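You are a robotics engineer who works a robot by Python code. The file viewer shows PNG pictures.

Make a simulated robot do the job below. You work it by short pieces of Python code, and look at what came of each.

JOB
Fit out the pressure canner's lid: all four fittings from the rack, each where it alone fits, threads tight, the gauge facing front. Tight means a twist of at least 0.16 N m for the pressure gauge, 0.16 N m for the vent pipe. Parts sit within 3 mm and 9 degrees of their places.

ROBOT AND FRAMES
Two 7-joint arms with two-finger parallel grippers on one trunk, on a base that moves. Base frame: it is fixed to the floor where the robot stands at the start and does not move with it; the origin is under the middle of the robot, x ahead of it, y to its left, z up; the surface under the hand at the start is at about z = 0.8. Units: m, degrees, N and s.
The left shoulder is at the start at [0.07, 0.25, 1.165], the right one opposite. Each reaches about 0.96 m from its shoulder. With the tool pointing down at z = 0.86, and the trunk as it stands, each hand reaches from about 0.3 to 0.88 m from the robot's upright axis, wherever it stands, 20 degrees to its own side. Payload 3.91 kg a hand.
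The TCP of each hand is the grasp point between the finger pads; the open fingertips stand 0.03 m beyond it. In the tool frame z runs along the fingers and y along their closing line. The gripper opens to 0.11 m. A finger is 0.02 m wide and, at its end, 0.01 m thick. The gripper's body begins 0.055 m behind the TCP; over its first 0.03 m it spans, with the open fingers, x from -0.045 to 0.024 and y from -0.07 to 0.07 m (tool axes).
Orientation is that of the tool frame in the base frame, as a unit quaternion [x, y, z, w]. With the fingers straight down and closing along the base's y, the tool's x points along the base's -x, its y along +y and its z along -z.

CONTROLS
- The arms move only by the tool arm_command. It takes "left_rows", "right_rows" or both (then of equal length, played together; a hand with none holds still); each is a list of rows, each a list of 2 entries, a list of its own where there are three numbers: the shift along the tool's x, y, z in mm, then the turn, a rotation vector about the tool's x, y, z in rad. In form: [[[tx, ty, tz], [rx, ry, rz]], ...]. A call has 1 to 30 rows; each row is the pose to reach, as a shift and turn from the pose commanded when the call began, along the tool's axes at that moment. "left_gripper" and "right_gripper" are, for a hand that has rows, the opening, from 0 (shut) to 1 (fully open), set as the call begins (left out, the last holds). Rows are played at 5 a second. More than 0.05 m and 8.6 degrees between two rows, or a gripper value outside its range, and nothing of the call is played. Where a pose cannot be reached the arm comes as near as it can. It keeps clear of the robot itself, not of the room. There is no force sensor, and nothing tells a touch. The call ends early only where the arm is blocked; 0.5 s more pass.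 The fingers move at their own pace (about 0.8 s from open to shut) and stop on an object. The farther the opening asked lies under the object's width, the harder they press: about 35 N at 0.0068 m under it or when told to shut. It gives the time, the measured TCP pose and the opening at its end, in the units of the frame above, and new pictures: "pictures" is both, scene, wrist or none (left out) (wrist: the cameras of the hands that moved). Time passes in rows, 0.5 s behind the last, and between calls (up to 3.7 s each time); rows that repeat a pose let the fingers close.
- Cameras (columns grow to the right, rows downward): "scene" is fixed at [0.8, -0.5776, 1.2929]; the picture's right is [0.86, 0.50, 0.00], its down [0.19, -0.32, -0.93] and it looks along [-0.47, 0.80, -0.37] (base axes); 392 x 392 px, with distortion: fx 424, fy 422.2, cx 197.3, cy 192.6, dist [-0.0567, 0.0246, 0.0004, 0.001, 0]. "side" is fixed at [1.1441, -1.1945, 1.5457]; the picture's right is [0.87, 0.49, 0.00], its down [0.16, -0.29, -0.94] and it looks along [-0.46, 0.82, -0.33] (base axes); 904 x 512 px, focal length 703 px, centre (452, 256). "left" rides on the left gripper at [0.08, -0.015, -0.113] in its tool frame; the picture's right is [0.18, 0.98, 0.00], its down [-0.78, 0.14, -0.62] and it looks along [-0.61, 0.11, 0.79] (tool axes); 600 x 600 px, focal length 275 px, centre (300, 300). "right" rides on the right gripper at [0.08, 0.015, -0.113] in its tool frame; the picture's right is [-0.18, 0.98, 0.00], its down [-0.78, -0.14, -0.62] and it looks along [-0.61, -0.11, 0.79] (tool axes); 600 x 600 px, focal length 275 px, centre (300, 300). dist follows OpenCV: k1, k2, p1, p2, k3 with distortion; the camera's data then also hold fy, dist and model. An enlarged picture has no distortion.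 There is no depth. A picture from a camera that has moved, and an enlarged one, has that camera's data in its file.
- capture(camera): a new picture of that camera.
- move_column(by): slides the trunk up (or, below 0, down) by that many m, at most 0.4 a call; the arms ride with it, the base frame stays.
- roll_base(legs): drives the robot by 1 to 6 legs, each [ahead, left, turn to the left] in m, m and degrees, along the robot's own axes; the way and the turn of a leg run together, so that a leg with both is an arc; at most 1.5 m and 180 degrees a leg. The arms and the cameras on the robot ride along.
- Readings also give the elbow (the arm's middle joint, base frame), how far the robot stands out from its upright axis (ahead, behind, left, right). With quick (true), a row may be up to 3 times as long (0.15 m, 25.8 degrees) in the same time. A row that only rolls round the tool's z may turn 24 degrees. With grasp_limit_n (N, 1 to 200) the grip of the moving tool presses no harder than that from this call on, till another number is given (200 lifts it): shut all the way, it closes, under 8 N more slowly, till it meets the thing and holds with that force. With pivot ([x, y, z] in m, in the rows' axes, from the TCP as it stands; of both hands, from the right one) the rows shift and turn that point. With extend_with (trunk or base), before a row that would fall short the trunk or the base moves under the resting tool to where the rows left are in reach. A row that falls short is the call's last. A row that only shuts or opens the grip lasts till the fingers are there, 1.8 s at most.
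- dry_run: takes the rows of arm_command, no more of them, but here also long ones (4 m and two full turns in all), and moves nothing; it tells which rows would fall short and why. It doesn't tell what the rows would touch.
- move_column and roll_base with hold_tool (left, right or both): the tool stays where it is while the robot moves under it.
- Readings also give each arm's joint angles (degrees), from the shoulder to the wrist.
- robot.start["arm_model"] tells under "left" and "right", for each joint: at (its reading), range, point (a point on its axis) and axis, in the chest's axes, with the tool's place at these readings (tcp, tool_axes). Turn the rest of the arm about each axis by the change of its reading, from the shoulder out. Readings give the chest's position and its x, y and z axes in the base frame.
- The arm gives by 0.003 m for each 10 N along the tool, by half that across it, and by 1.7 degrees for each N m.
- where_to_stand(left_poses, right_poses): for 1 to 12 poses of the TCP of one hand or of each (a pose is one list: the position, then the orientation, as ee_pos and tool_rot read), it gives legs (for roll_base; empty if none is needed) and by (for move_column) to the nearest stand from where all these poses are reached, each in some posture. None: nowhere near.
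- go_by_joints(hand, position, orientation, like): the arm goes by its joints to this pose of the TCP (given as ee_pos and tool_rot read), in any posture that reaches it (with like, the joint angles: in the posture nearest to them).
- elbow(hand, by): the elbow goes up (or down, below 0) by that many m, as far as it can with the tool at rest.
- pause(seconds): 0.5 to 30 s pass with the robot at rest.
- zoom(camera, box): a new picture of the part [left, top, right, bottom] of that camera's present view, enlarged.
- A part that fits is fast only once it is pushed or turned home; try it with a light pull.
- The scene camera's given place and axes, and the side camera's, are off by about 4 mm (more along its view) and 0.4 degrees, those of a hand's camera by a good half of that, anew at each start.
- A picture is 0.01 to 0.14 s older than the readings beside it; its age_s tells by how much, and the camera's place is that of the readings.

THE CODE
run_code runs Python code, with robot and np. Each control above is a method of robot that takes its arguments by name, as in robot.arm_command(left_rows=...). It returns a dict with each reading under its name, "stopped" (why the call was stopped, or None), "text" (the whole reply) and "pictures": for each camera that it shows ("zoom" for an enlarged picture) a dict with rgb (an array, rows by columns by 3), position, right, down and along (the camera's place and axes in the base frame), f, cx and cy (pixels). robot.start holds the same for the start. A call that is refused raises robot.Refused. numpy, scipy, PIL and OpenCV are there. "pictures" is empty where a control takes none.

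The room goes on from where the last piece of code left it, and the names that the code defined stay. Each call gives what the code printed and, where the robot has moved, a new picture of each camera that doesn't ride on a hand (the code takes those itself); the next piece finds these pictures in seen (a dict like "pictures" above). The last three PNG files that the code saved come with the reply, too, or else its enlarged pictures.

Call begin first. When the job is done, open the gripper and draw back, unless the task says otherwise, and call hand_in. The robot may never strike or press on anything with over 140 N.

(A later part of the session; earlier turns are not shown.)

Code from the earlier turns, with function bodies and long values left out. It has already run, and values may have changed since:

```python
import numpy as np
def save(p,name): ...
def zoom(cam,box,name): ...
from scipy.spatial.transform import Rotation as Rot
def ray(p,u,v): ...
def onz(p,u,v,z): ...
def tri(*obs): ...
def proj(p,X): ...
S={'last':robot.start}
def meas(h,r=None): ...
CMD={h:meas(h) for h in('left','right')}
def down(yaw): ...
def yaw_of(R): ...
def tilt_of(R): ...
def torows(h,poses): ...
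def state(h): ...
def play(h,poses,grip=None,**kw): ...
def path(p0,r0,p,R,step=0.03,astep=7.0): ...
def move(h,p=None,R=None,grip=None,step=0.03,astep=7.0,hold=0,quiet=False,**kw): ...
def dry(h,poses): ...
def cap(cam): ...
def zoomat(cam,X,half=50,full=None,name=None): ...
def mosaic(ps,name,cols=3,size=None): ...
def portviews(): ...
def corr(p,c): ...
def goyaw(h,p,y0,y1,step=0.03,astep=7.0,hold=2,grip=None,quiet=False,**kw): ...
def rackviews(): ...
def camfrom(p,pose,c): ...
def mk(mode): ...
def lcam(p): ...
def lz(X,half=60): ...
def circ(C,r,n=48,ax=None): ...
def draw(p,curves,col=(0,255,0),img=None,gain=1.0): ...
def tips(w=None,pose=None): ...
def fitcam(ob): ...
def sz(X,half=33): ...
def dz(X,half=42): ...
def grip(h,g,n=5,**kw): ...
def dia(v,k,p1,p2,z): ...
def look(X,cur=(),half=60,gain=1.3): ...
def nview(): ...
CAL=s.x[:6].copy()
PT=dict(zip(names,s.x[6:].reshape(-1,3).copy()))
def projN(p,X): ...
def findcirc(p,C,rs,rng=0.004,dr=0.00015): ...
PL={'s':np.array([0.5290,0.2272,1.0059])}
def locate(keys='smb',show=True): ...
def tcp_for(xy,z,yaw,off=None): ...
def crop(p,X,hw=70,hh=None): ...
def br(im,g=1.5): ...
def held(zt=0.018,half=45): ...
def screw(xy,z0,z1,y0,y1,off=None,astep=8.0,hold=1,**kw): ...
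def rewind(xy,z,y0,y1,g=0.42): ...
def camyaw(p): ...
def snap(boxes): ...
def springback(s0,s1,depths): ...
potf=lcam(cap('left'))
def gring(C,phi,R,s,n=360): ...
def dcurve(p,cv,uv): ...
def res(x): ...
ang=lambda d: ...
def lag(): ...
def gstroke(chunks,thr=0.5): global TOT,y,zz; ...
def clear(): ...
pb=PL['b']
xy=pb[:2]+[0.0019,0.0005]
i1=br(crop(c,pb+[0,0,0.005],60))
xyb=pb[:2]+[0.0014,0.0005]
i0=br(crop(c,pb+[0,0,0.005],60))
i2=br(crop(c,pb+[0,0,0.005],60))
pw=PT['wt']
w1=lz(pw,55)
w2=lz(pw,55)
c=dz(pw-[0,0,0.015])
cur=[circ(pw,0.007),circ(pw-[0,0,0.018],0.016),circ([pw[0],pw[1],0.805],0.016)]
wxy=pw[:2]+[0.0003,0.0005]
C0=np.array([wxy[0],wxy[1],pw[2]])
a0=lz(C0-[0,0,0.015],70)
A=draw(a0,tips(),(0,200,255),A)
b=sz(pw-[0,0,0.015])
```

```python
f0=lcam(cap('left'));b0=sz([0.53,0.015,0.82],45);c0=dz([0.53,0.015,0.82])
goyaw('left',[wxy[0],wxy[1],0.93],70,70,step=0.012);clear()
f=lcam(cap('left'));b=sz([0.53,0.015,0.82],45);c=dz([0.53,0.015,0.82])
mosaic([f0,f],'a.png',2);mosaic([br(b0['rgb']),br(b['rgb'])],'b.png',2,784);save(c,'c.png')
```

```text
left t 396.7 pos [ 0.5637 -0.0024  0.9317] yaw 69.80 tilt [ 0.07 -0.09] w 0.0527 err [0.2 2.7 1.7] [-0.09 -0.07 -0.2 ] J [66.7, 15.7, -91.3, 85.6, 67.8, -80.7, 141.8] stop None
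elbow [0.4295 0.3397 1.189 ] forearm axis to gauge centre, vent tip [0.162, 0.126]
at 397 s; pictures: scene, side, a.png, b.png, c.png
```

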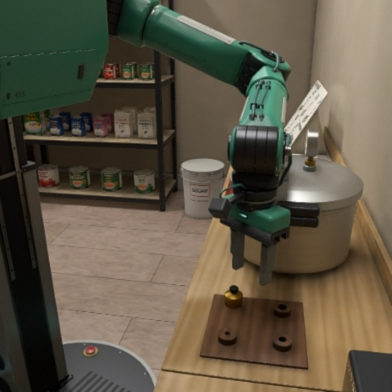

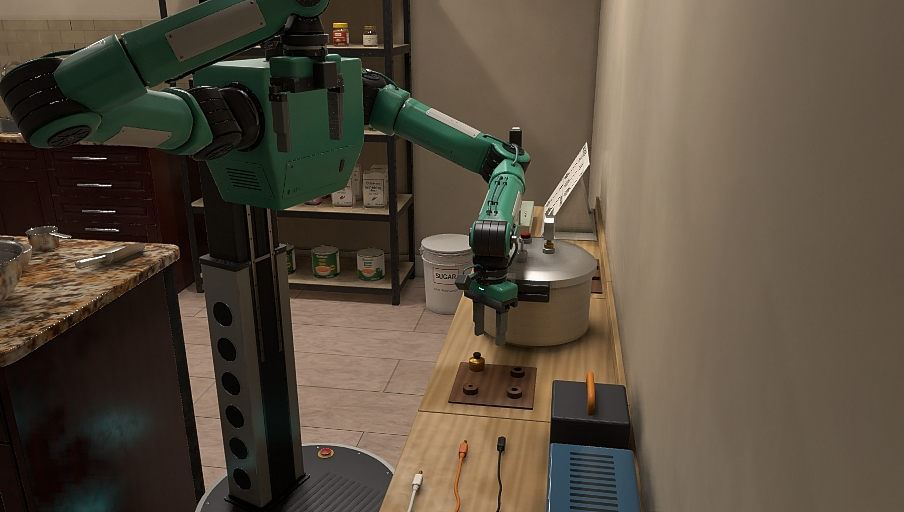

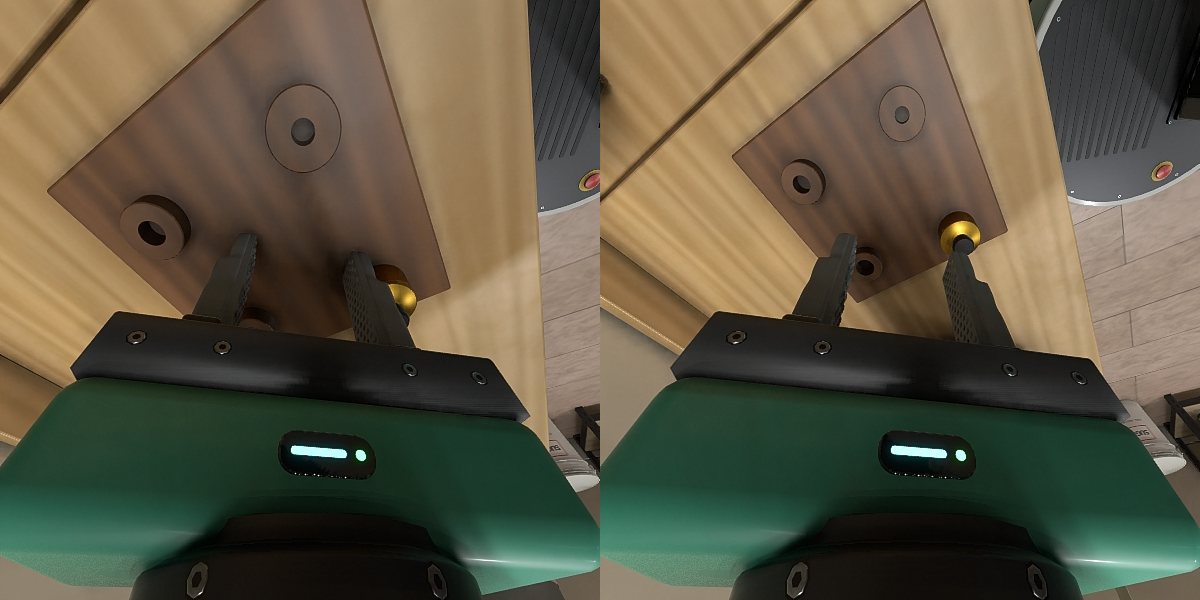

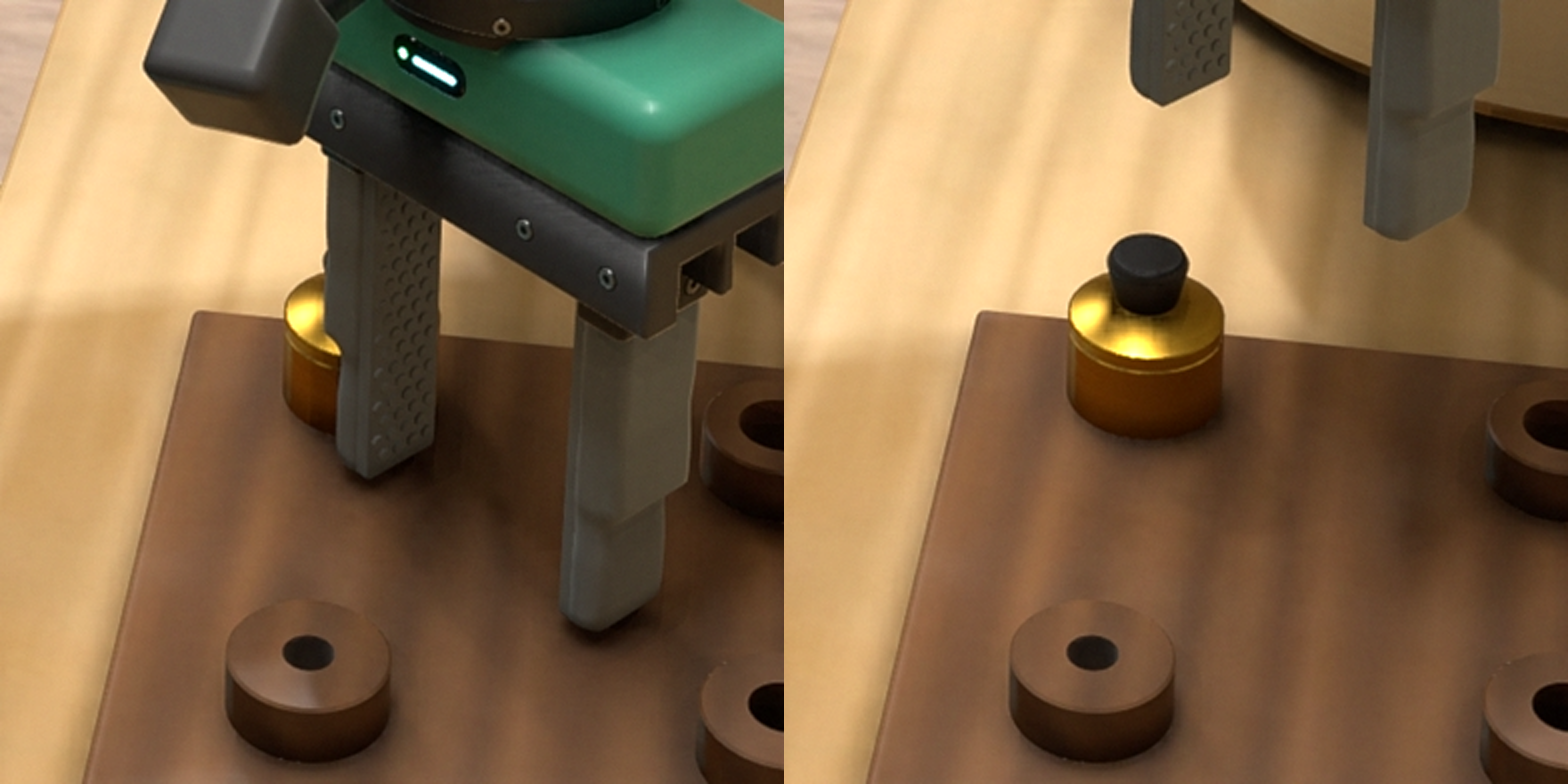

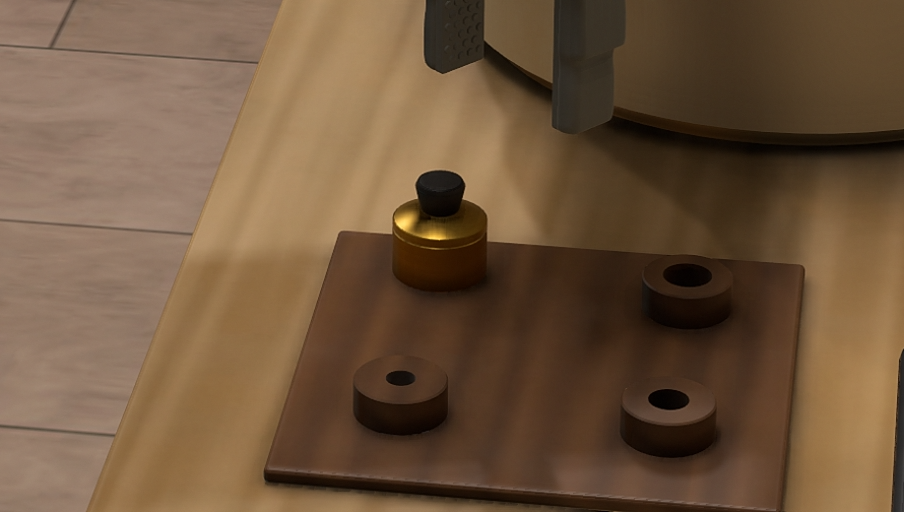

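```python
Xw,r_=tri((c,440,180),(b,(1147-784)/2,255/2),(f,363,246));print(Xw,r_,onz(c,440,180,pw[2]))
for uv in[(145,140),(153,210)]:
    print('handle corner',[onz(potf,*uv,z_).round(3) for z_ in(0.95,0.975)])
wxy=onz(f,363,246,pw[2])[:2];print(wxy)
goyaw('left',[wxy[0],wxy[1],0.93],70,70);clear()
goyaw('left',[wxy[0],wxy[1],0.90],70,70,step=0.012);clear()
C0=np.array([wxy[0],wxy[1],pw[2]])
a0=lz(C0-[0,0,0.015],60)
X,sc=findcirc(a0,C0-[0,0,0.016],(0.0171,),rng=0.005);print((X-C0)*1000,sc)
A=draw(a0,[circ([X[0],X[1],C0[2]],0.007),circ(X,0.0171),circ([X[0],X[1],0.805],0.0171)],gain=1.5)
save(dict(rgb=A),'a.png');save(dz([0.53,0.06,0.93],70),'b.png')
```

```text
[0.5184 0.0254 0.8423] [0.4, 0.5, 0.1] [0.51830899 0.02547665 0.84179435]
handle corner [array([0.565, 0.12 , 0.95 ]), array([0.556, 0.129, 0.975])]
handle corner [array([0.644, 0.146, 0.95 ]), array([0.63 , 0.153, 0.975])]
[0.51841563 0.02557964]
left t 397.8 pos [0.5168 0.0253 0.9305] yaw 69.80 tilt [0.09 0.07] w 0.0527 err [-1.6 -0.3  0.5] [ 0.07 -0.09 -0.2 ] J [65.6, 21.8, -92.8, 96.6, 65.6, -81.0, 147.1] stop None
elbow [0.4141 0.379  1.1911] forearm axis to gauge centre, vent tip [0.166, 0.129]
left t 398.8 pos [0.5185 0.0277 0.9016] yaw 69.89 tilt [ 0.23 -0.12] w 0.0527 err [0.1 2.1 1.6] [-0.12 -0.23 -0.11] J [63.2, 21.1, -93.6, 93.7, 63.5, -78.8, 145.9] stop None
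elbow [0.4087 0.3747 1.1708] forearm axis to gauge centre, vent tip [0.155, 0.11]
[  0.25   2.1  -16.  ] 0.4123548604092644
at 399 s; pictures: scene, side, a.png, b.png
```

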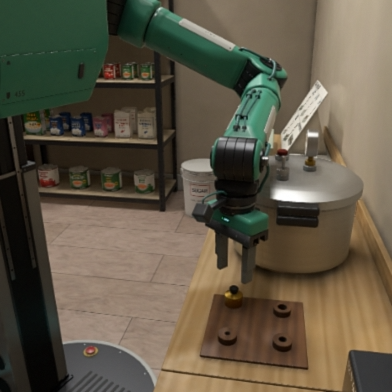

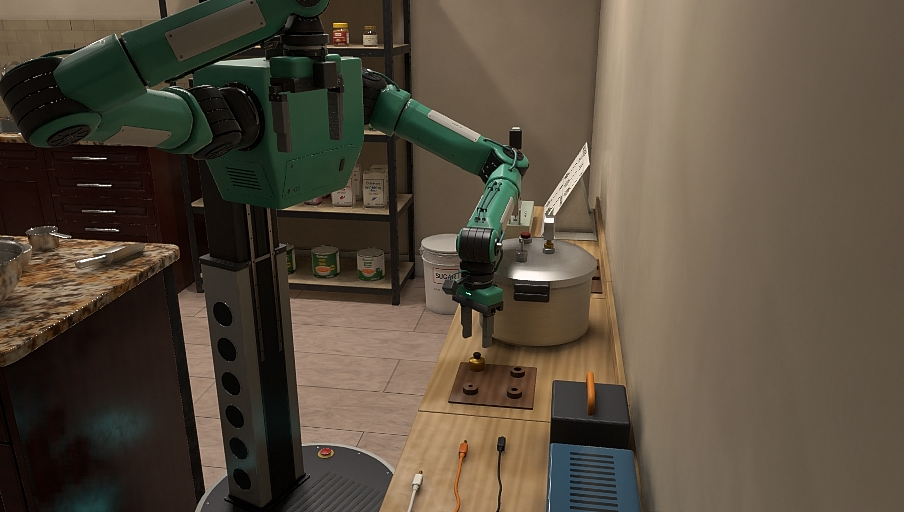

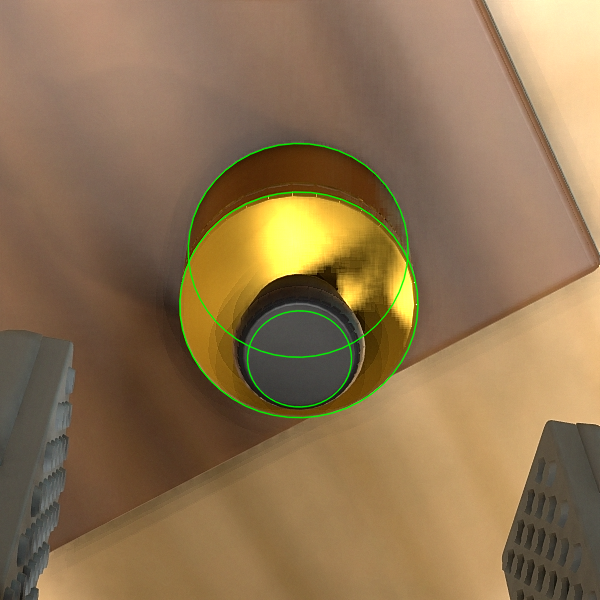

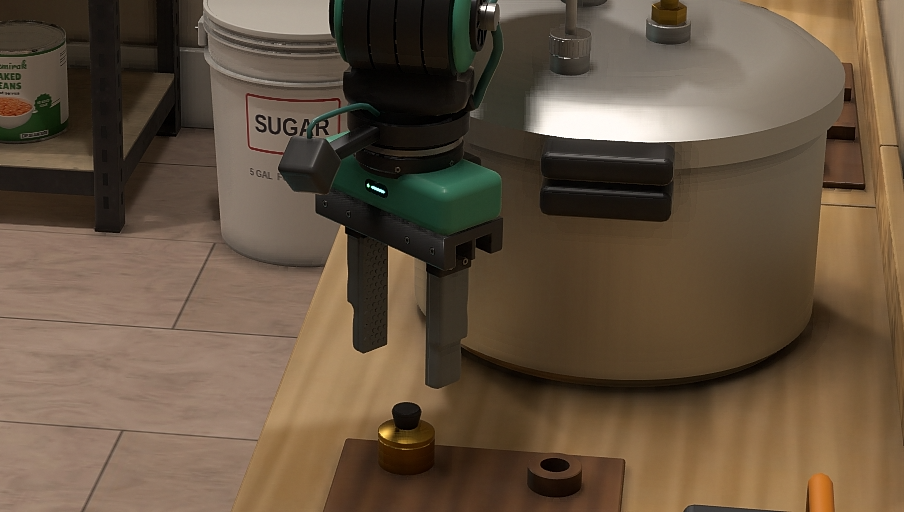

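```python
wxy=wxy+[0.0002,0.0016]
goyaw('left',[wxy[0],wxy[1],0.841],70,70,step=0.01);clear()
C0=np.array([wxy[0],wxy[1],pw[2]])
a0=lz(C0-[0,0,0.015],70)
X,sc=findcirc(a0,C0-[0,0,0.016],(0.0171,),rng=0.004);print((X-C0)*1000,sc)
A=draw(a0,[circ([X[0],X[1],C0[2]],0.007),circ(X,0.0171),circ([X[0],X[1],0.805],0.0171)],gain=1.5);A=draw(a0,tips(),(0,200,255),A)
b=sz(C0-[0,0,0.015])
mosaic([A,br(crop(b,C0-[0,0,0.018],150))],'a.png',2,700)
```

```text
left t 400.5 pos [0.5189 0.0299 0.8406] yaw 69.96 tilt [-0.09 -0.07] w 0.0527 err [ 0.3  2.7 -0.4] [-0.07  0.09 -0.04] J [59.3, 19.4, -95.9, 87.2, 60.6, -73.6, 143.6] stop None
elbow [0.3972 0.3659 1.1443] forearm axis to gauge centre, vent tip [0.146, 0.087]
[  0.95   1.4  -16.  ] 0.3835470683484007
at 401 s; pictures: scene, side, a.png
```

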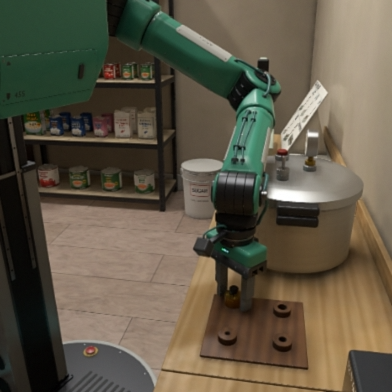

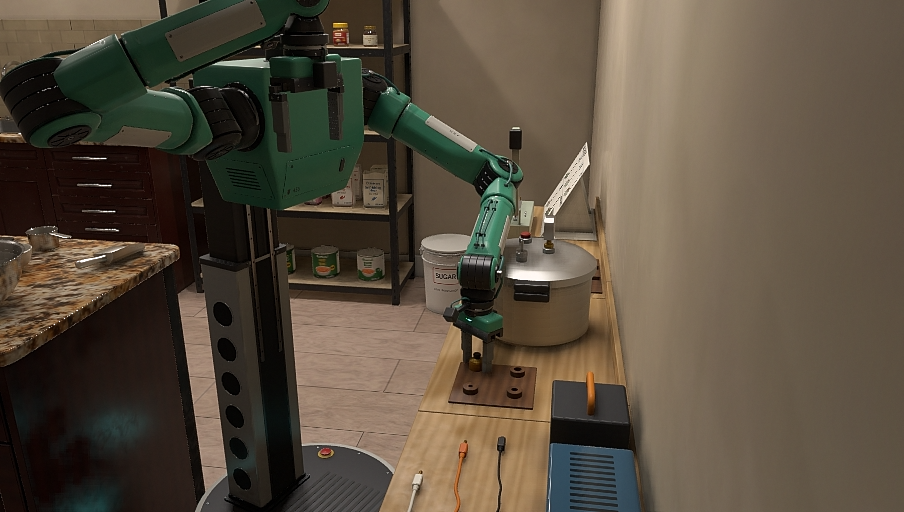

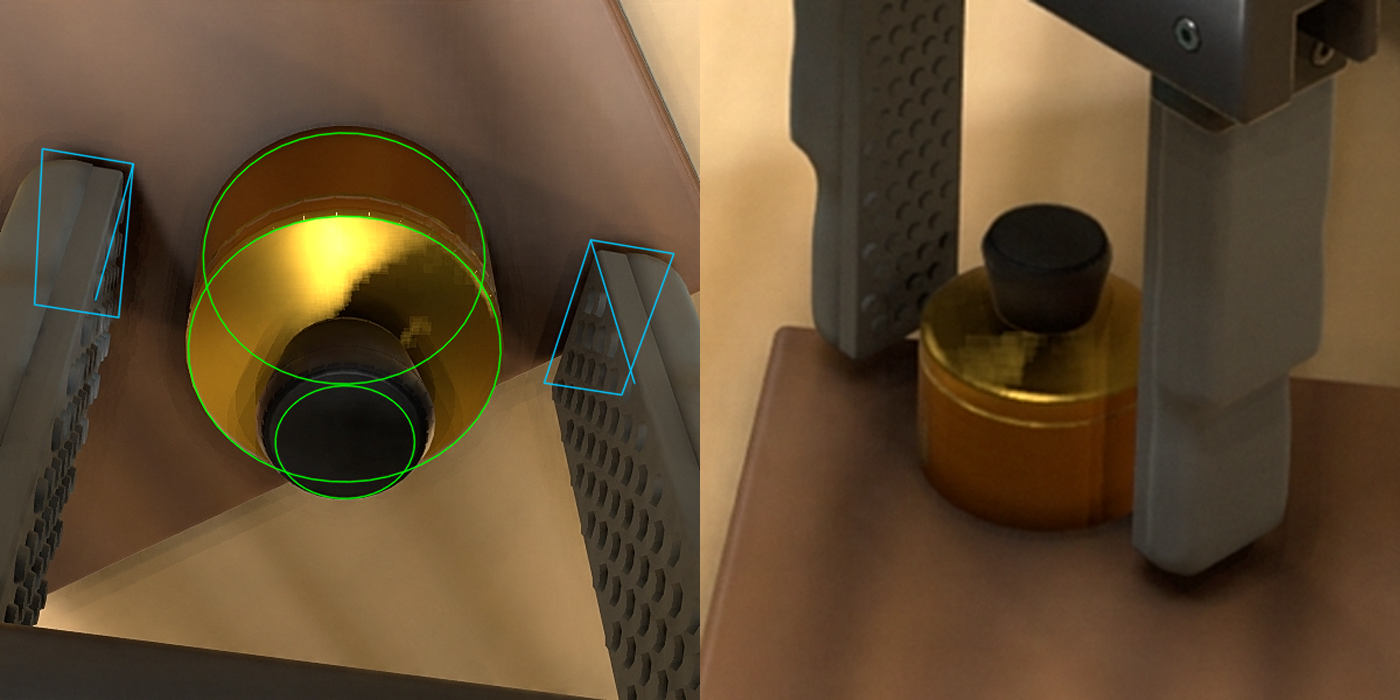

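```python
wxy=wxy+[0.0007,0.0010]
goyaw('left',[wxy[0],wxy[1],0.841],70,70,quiet=True)
grip('left',0.0,6,grasp_limit_n=20)
assert 0.03<S['last']['left_gripper_width']<0.037
goyaw('left',[wxy[0],wxy[1],0.88],70,70,step=0.008,hold=0)
a1=held(0.018,70)
goyaw('left',[0.54,-0.02,1.10],70,70,hold=0)
Pv=np.array([0.58,-0.05,1.19]);GV=[];yprev=70
for yy in(23,-157,-67):
    goyaw('left',Pv,yprev,yy,astep=8,hold=3);yprev=yy
    b=sz(Pv-[0,0,0.02],33);GV.append((b,CMD['left']))
mosaic([br(b['rgb'][70:320,80:330],1.4) for b,_ in GV],'a.png',3,625);save(a1,'b.png')
```

```text
left t 403.6 pos [0.5196 0.0307 0.841 ] yaw 70.05 tilt [-0.19 -0.13] w 0.0332 err [0.3 2.5 0. ] [-0.13  0.19  0.05] J [59.3, 19.5, -95.7, 87.1, 60.8, -73.7, 143.3] stop None
left t 405.0 pos [0.5206 0.0285 0.8808] yaw 69.89 tilt [-0.16  0.03] w 0.0332 err [1.3 0.3 0.8] [ 0.03  0.16 -0.11] J [61.9, 20.6, -94.4, 91.2, 62.8, -77.0, 144.7] stop None
left t 407.2 pos [ 0.5416 -0.0188  1.1023] yaw 69.96 tilt [-0.16  0.03] w 0.0332 err [1.6 1.2 2.3] [ 0.03  0.16 -0.04] J [77.9, 16.2, -83.1, 97.2, 78.9, -94.7, 149.8] stop None
left t 409.0 pos [ 0.5813 -0.0479  1.1903] yaw 22.96 tilt [-0.05  0.22] w 0.0332 err [1.3 2.1 0.3] [ 0.22  0.05 -0.04] J [87.4, 10.4, -80.2, 86.6, 86.7, -99.2, 98.6] stop None
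left t 414.7 pos [ 0.5795 -0.0484  1.1923] yaw -156.93 tilt [ 0.14 -0.09] w 0.0332 err [-0.5  1.6  2.3] [-0.09 -0.14  0.07] J [89.3, 10.8, -82.1, 87.0, 88.6, -97.5, -80.9] stop None
left t 417.8 pos [ 0.5798 -0.0483  1.1926] yaw -67.16 tilt [-0.1   0.06] w 0.0332 err [-0.2  1.7  2.6] [ 0.06  0.1  -0.16] J [88.3, 10.6, -81.1, 86.8, 87.7, -98.4, 8.9] stop None
at 418 s; pictures: scene, side, a.png, b.png
```

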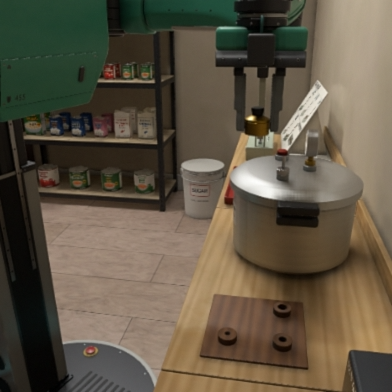

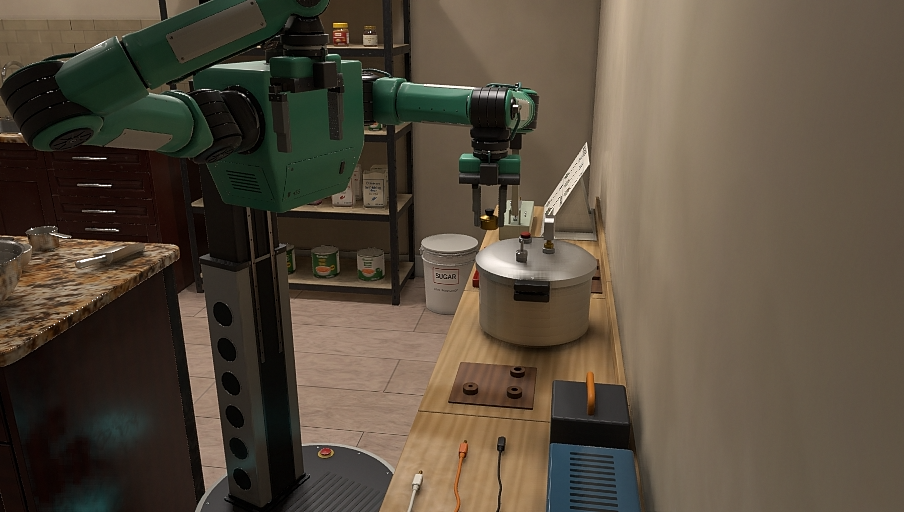

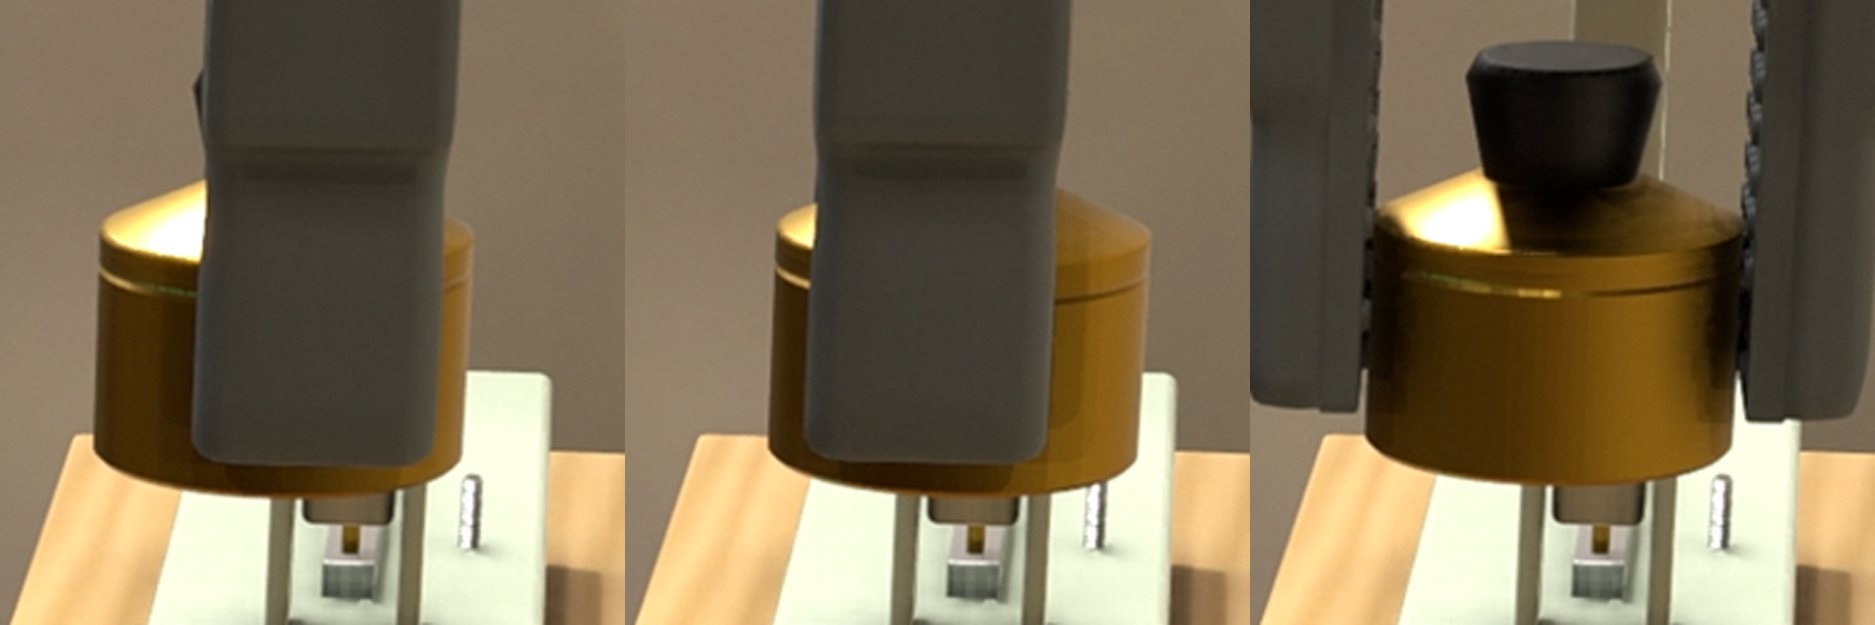

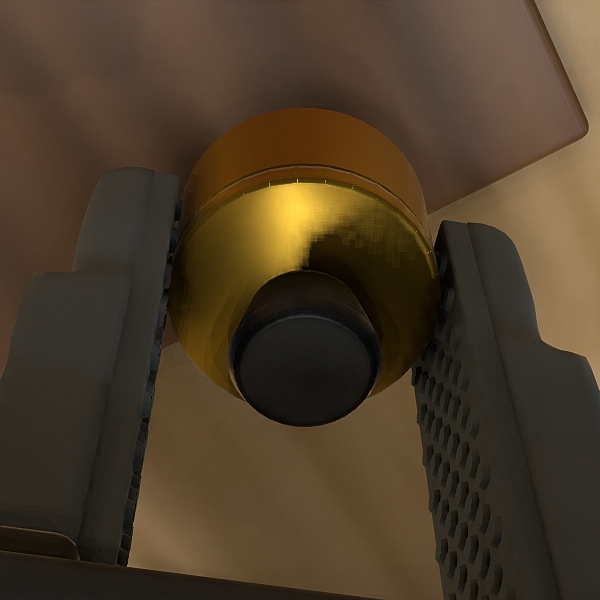

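```python
q=camfrom(a1,(np.zeros(3),Rot.identity()),CAL);print(onz(q,305,373,-0.002)*1000)
OFF=np.array([0.0024,0,0]);ps=PL['s'];tip=ps+[0,0,0.0393]
xy=ps[:2]+[0.0002,0.0003]
goyaw('left',tcp_for(xy,1.19,18),-67,18,hold=0)
goyaw('left',tcp_for(xy,1.125,18),18,18,step=0.015)
h0=lz(tip,50);X,sc=findcirc(h0,tip,(0.0016,));print((X-ps)*1000,sc)
xy=X[:2]
goyaw('left',tcp_for(xy,1.085,18),18,18,step=0.008)
h1=lz(tip,60);b=sz(tip);c=dz(tip)
ax=[np.array([[xy[0],xy[1],1.0],[xy[0],xy[1],1.09]])]
mosaic([draw(h0,[circ(X,0.0016)]),draw(h1,ax)],'a.png',2,700)
mosaic([br(crop(b,tip,110)),br(crop(c,tip,90))],'b.png',2,800)
```

```text
[ 2.76400125 -0.09253729 -2.        ]
left t 421.0 pos [0.5314 0.2306 1.1926] yaw 18.06 tilt [0.11 0.02] w 0.0332 err [-0.1  2.4  2.6] [ 0.02 -0.11  0.06] J [87.3, 50.3, -78.9, 112.8, 91.6, -98.8, 80.5] stop None
left t 422.7 pos [0.5314 0.2304 1.1247] yaw 17.95 tilt [0.11 0.02] w 0.0332 err [-0.1  2.2 -0.3] [ 0.02 -0.11 -0.05] J [81.0, 50.8, -81.6, 113.3, 85.1, -93.4, 79.9] stop None
[ 0.95 -0.6  39.3 ] 0.505618864542964
left t 424.5 pos [0.5327 0.229  1.0854] yaw 17.95 tilt [0.11 0.02] w 0.0332 err [0.5 1.7 0.4] [ 0.02 -0.11 -0.05] J [77.4, 50.6, -83.1, 112.6, 81.3, -90.3, 79.5] stop None
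at 424 s; pictures: scene, side, a.png, b.png
```

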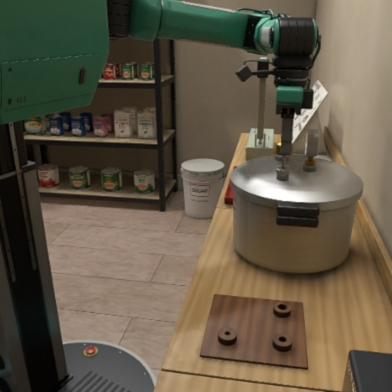

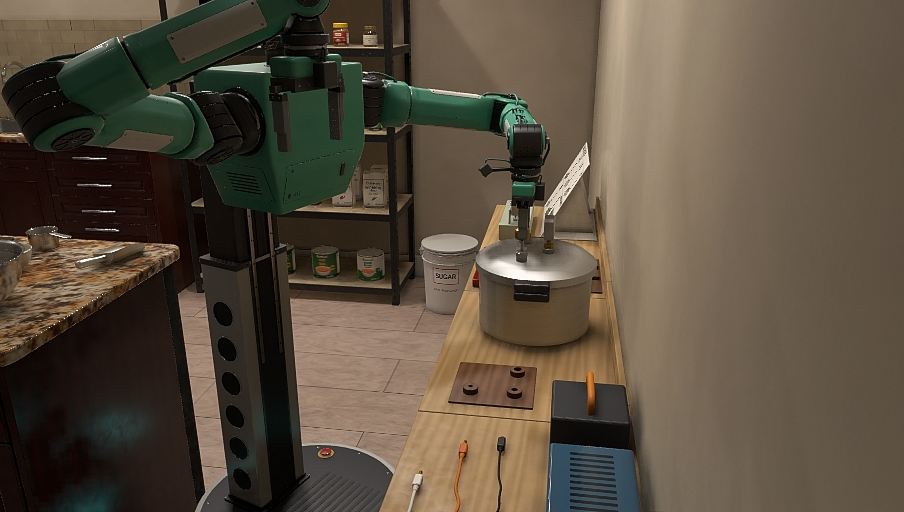

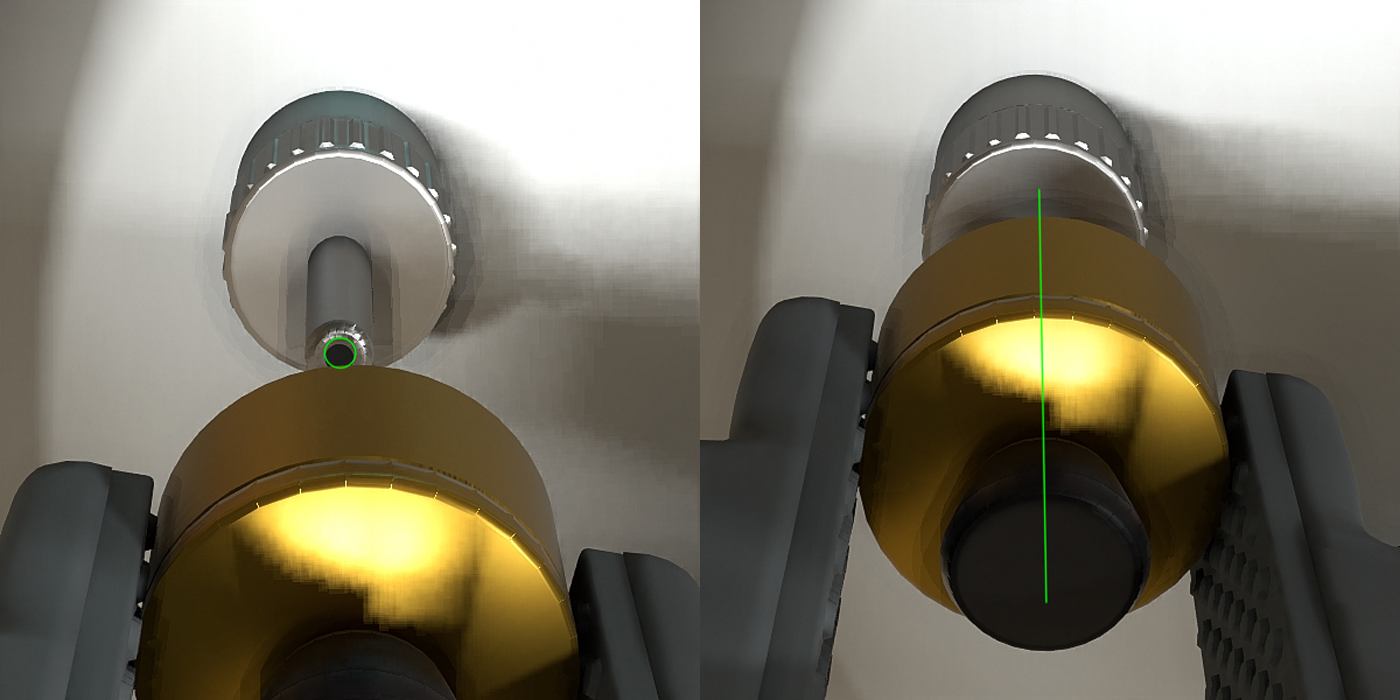

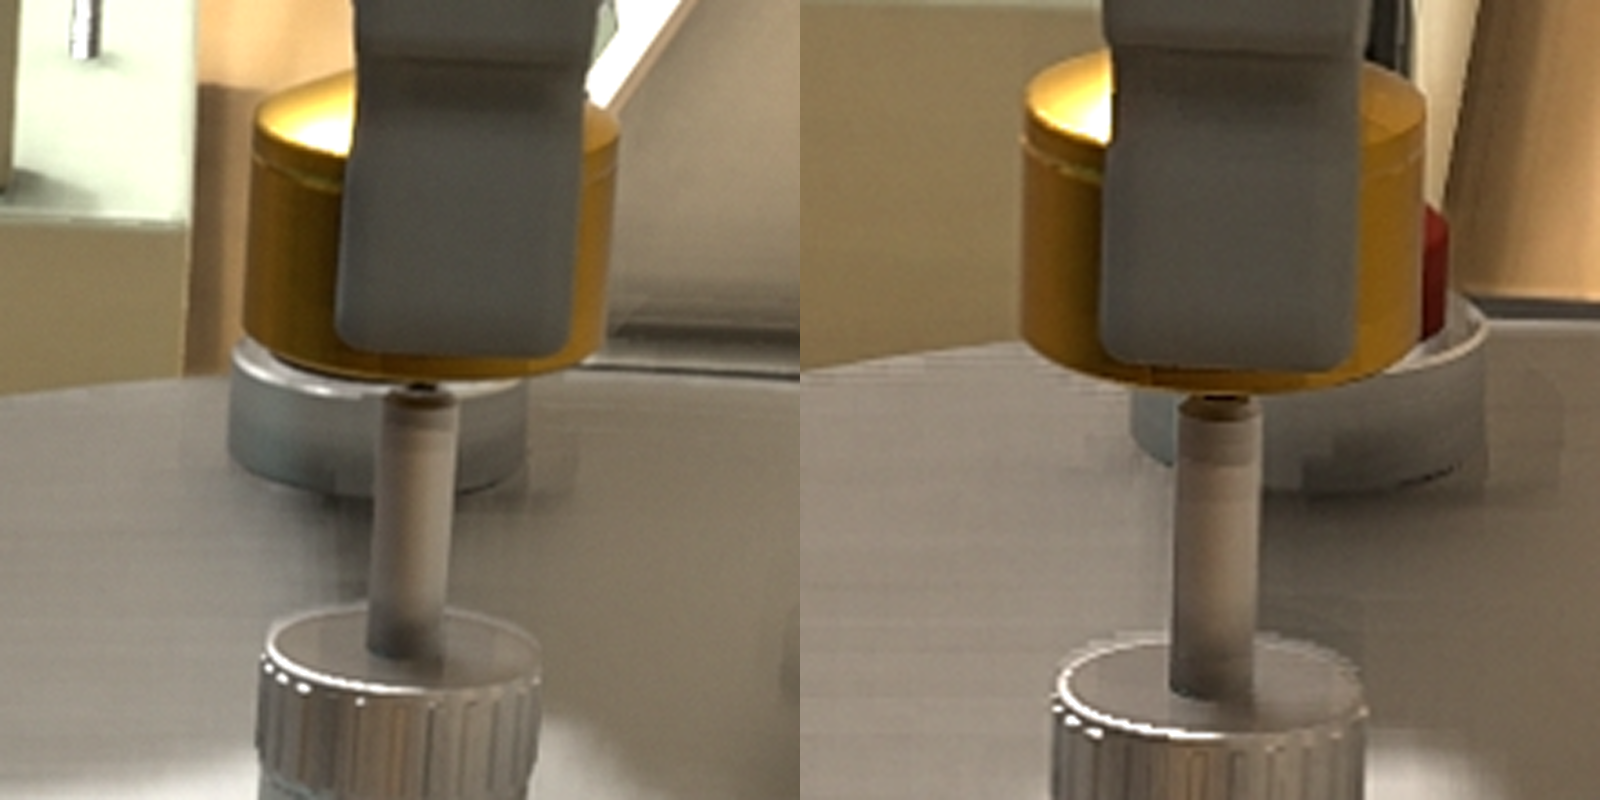

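```python
xy=xy+[0.00015,-0.0005]
ims=[]
for zz in(1.081,1.077,1.072,1.067,1.063,1.060,1.057,1.054):
    goyaw('left',tcp_for(xy,zz,18),18,18,step=0.002)
    b=sz(tip);ims.append(br(crop(b,tip-[0,0,0.008],110)))
    if S['last']['stopped'] or meas('left')[0][2]-zz>0.003: break
mosaic(ims,'a.png',4,450)
```

```text
left t 425.5 pos [0.532  0.2294 1.0802] yaw 17.95 tilt [0.11 0.02] w 0.0332 err [-0.4  2.6 -0.8] [ 0.02 -0.11 -0.05] J [77.1, 50.4, -83.2, 112.4, 81.0, -90.0, 79.4] stop None
left t 426.6 pos [0.5332 0.2284 1.0783] yaw 17.95 tilt [0.11 0.02] w 0.0332 err [0.8 1.6 1.3] [ 0.02 -0.11 -0.05] J [76.8, 50.3, -83.3, 112.1, 80.7, -89.8, 79.3] stop None
left t 427.7 pos [0.5324 0.2276 1.074 ] yaw 17.95 tilt [0.1  0.13] w 0.0332 err [0.  0.8 2. ] [ 0.13 -0.1  -0.05] J [76.4, 50.1, -83.6, 112.0, 80.2, -89.5, 79.4] stop None
left t 428.8 pos [0.5329 0.23   1.0697] yaw 17.95 tilt [-0.02  0.11] w 0.0332 err [0.5 3.2 2.7] [ 0.11  0.02 -0.05] J [76.0, 50.1, -83.7, 111.9, 79.8, -89.2, 79.3] stop None
left t 429.9 pos [0.5328 0.2293 1.0633] yaw 17.95 tilt [0.1  0.13] w 0.0332 err [0.4 2.5 0.3] [ 0.13 -0.1  -0.05] J [76.4, 50.1, -85.0, 111.8, 79.6, -88.1, 79.4] stop None
left t 430.8 pos [0.5327 0.2289 1.0626] yaw 17.95 tilt [-0.04  0.23] w 0.0332 err [0.3 2.1 2.6] [ 0.23  0.04 -0.05] J [76.2, 50.0, -85.1, 111.7, 79.4, -88.0, 79.4] stop None
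left t 431.7 pos [0.5327 0.2289 1.0625] yaw 17.95 tilt [-0.04  0.23] w 0.0332 err [0.3 2.1 5.5] [ 0.23  0.04 -0.05] J [76.1, 50.0, -85.1, 111.4, 79.5, -88.0, 79.1] stop None
at 432 s; pictures: scene, side, a.png
```

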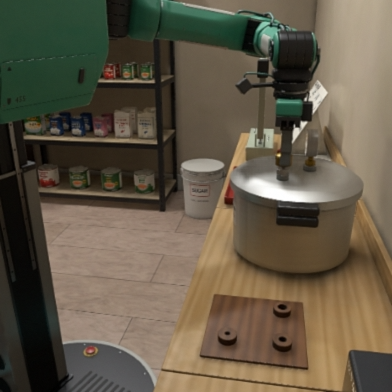

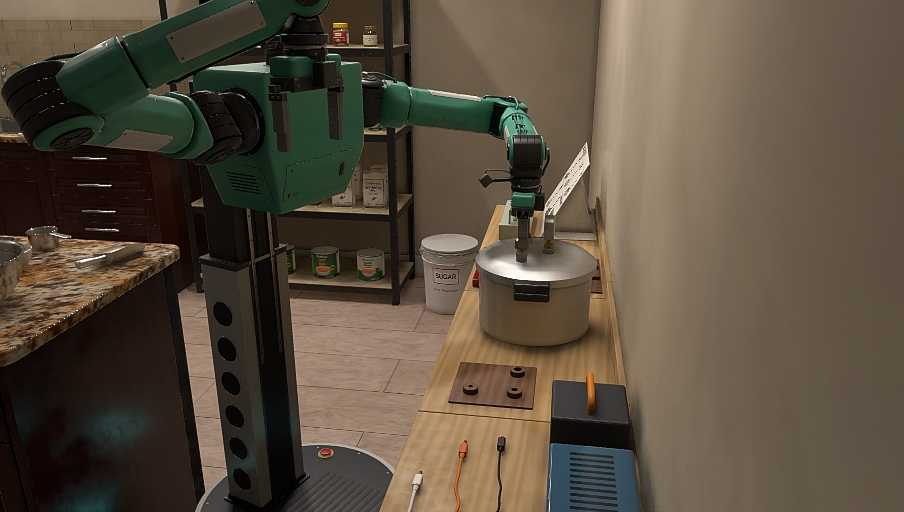

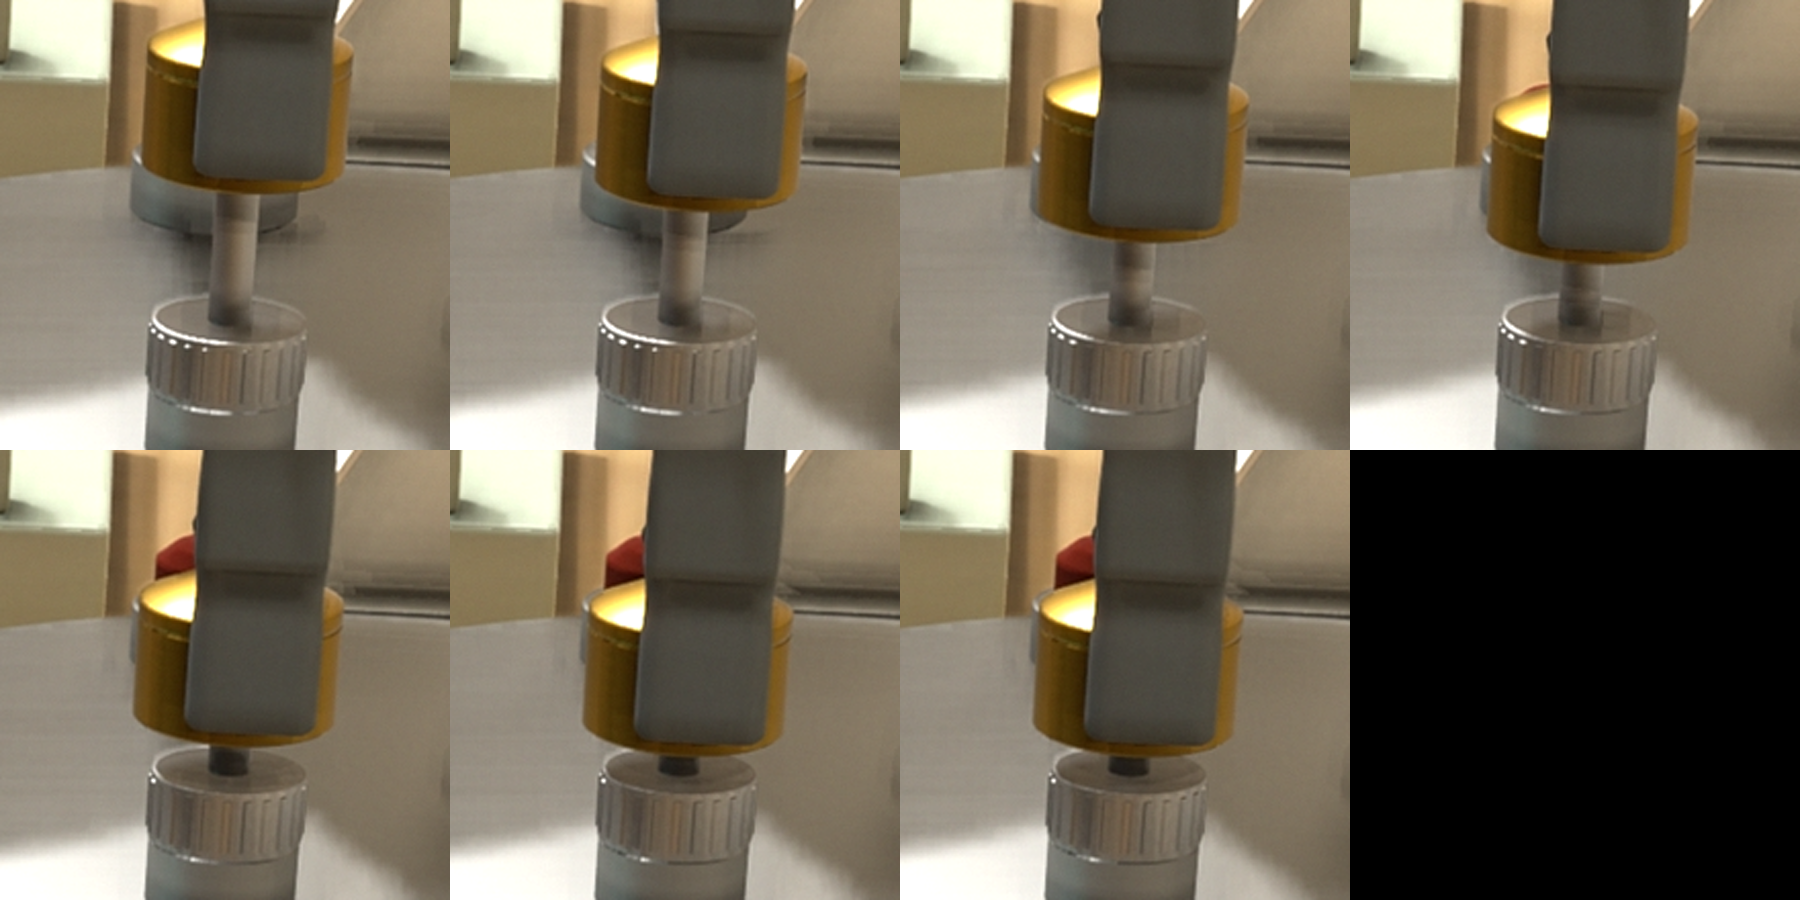

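```python
goyaw('left',tcp_for(xy,1.0605,18),18,18,step=0.002)
grip('left',0.48,5)
b=sz(tip);i0=br(crop(b,tip-[0,0,0.008],110))
goyaw('left',tcp_for(xy,1.13,18),18,18,step=0.01)
b=sz(tip);i1=br(crop(b,tip-[0,0,0.008],110));c=dz(tip);i2=br(crop(c,tip-[0,0,0.008],90))
h=lz(tip,60)
mosaic([i0,i1,i2,h],'a.png',2,700)
```

```text
left t 432.6 pos [0.5328 0.229  1.0626] yaw 17.95 tilt [-0.13  0.1 ] w 0.0332 err [0.4 2.2 2.1] [ 0.1   0.13 -0.05] J [76.2, 50.0, -85.0, 111.5, 79.6, -88.1, 79.2] stop None
left t 434.0 pos [0.5342 0.2282 1.0616] yaw 17.95 tilt [-0.15  0.21] w 0.0523 err [1.8 1.4 1.1] [ 0.21  0.15 -0.05] J [76.1, 50.0, -85.0, 111.4, 79.5, -88.0, 79.1] stop None
left t 435.9 pos [0.5333 0.2289 1.1313] yaw 17.95 tilt [-0.15  0.21] w 0.0523 err [0.9 2.1 1.3] [ 0.21  0.15 -0.05] J [81.2, 50.2, -80.7, 112.9, 85.7, -94.5, 79.9] stop None
at 436 s; pictures: scene, side, a.png
```

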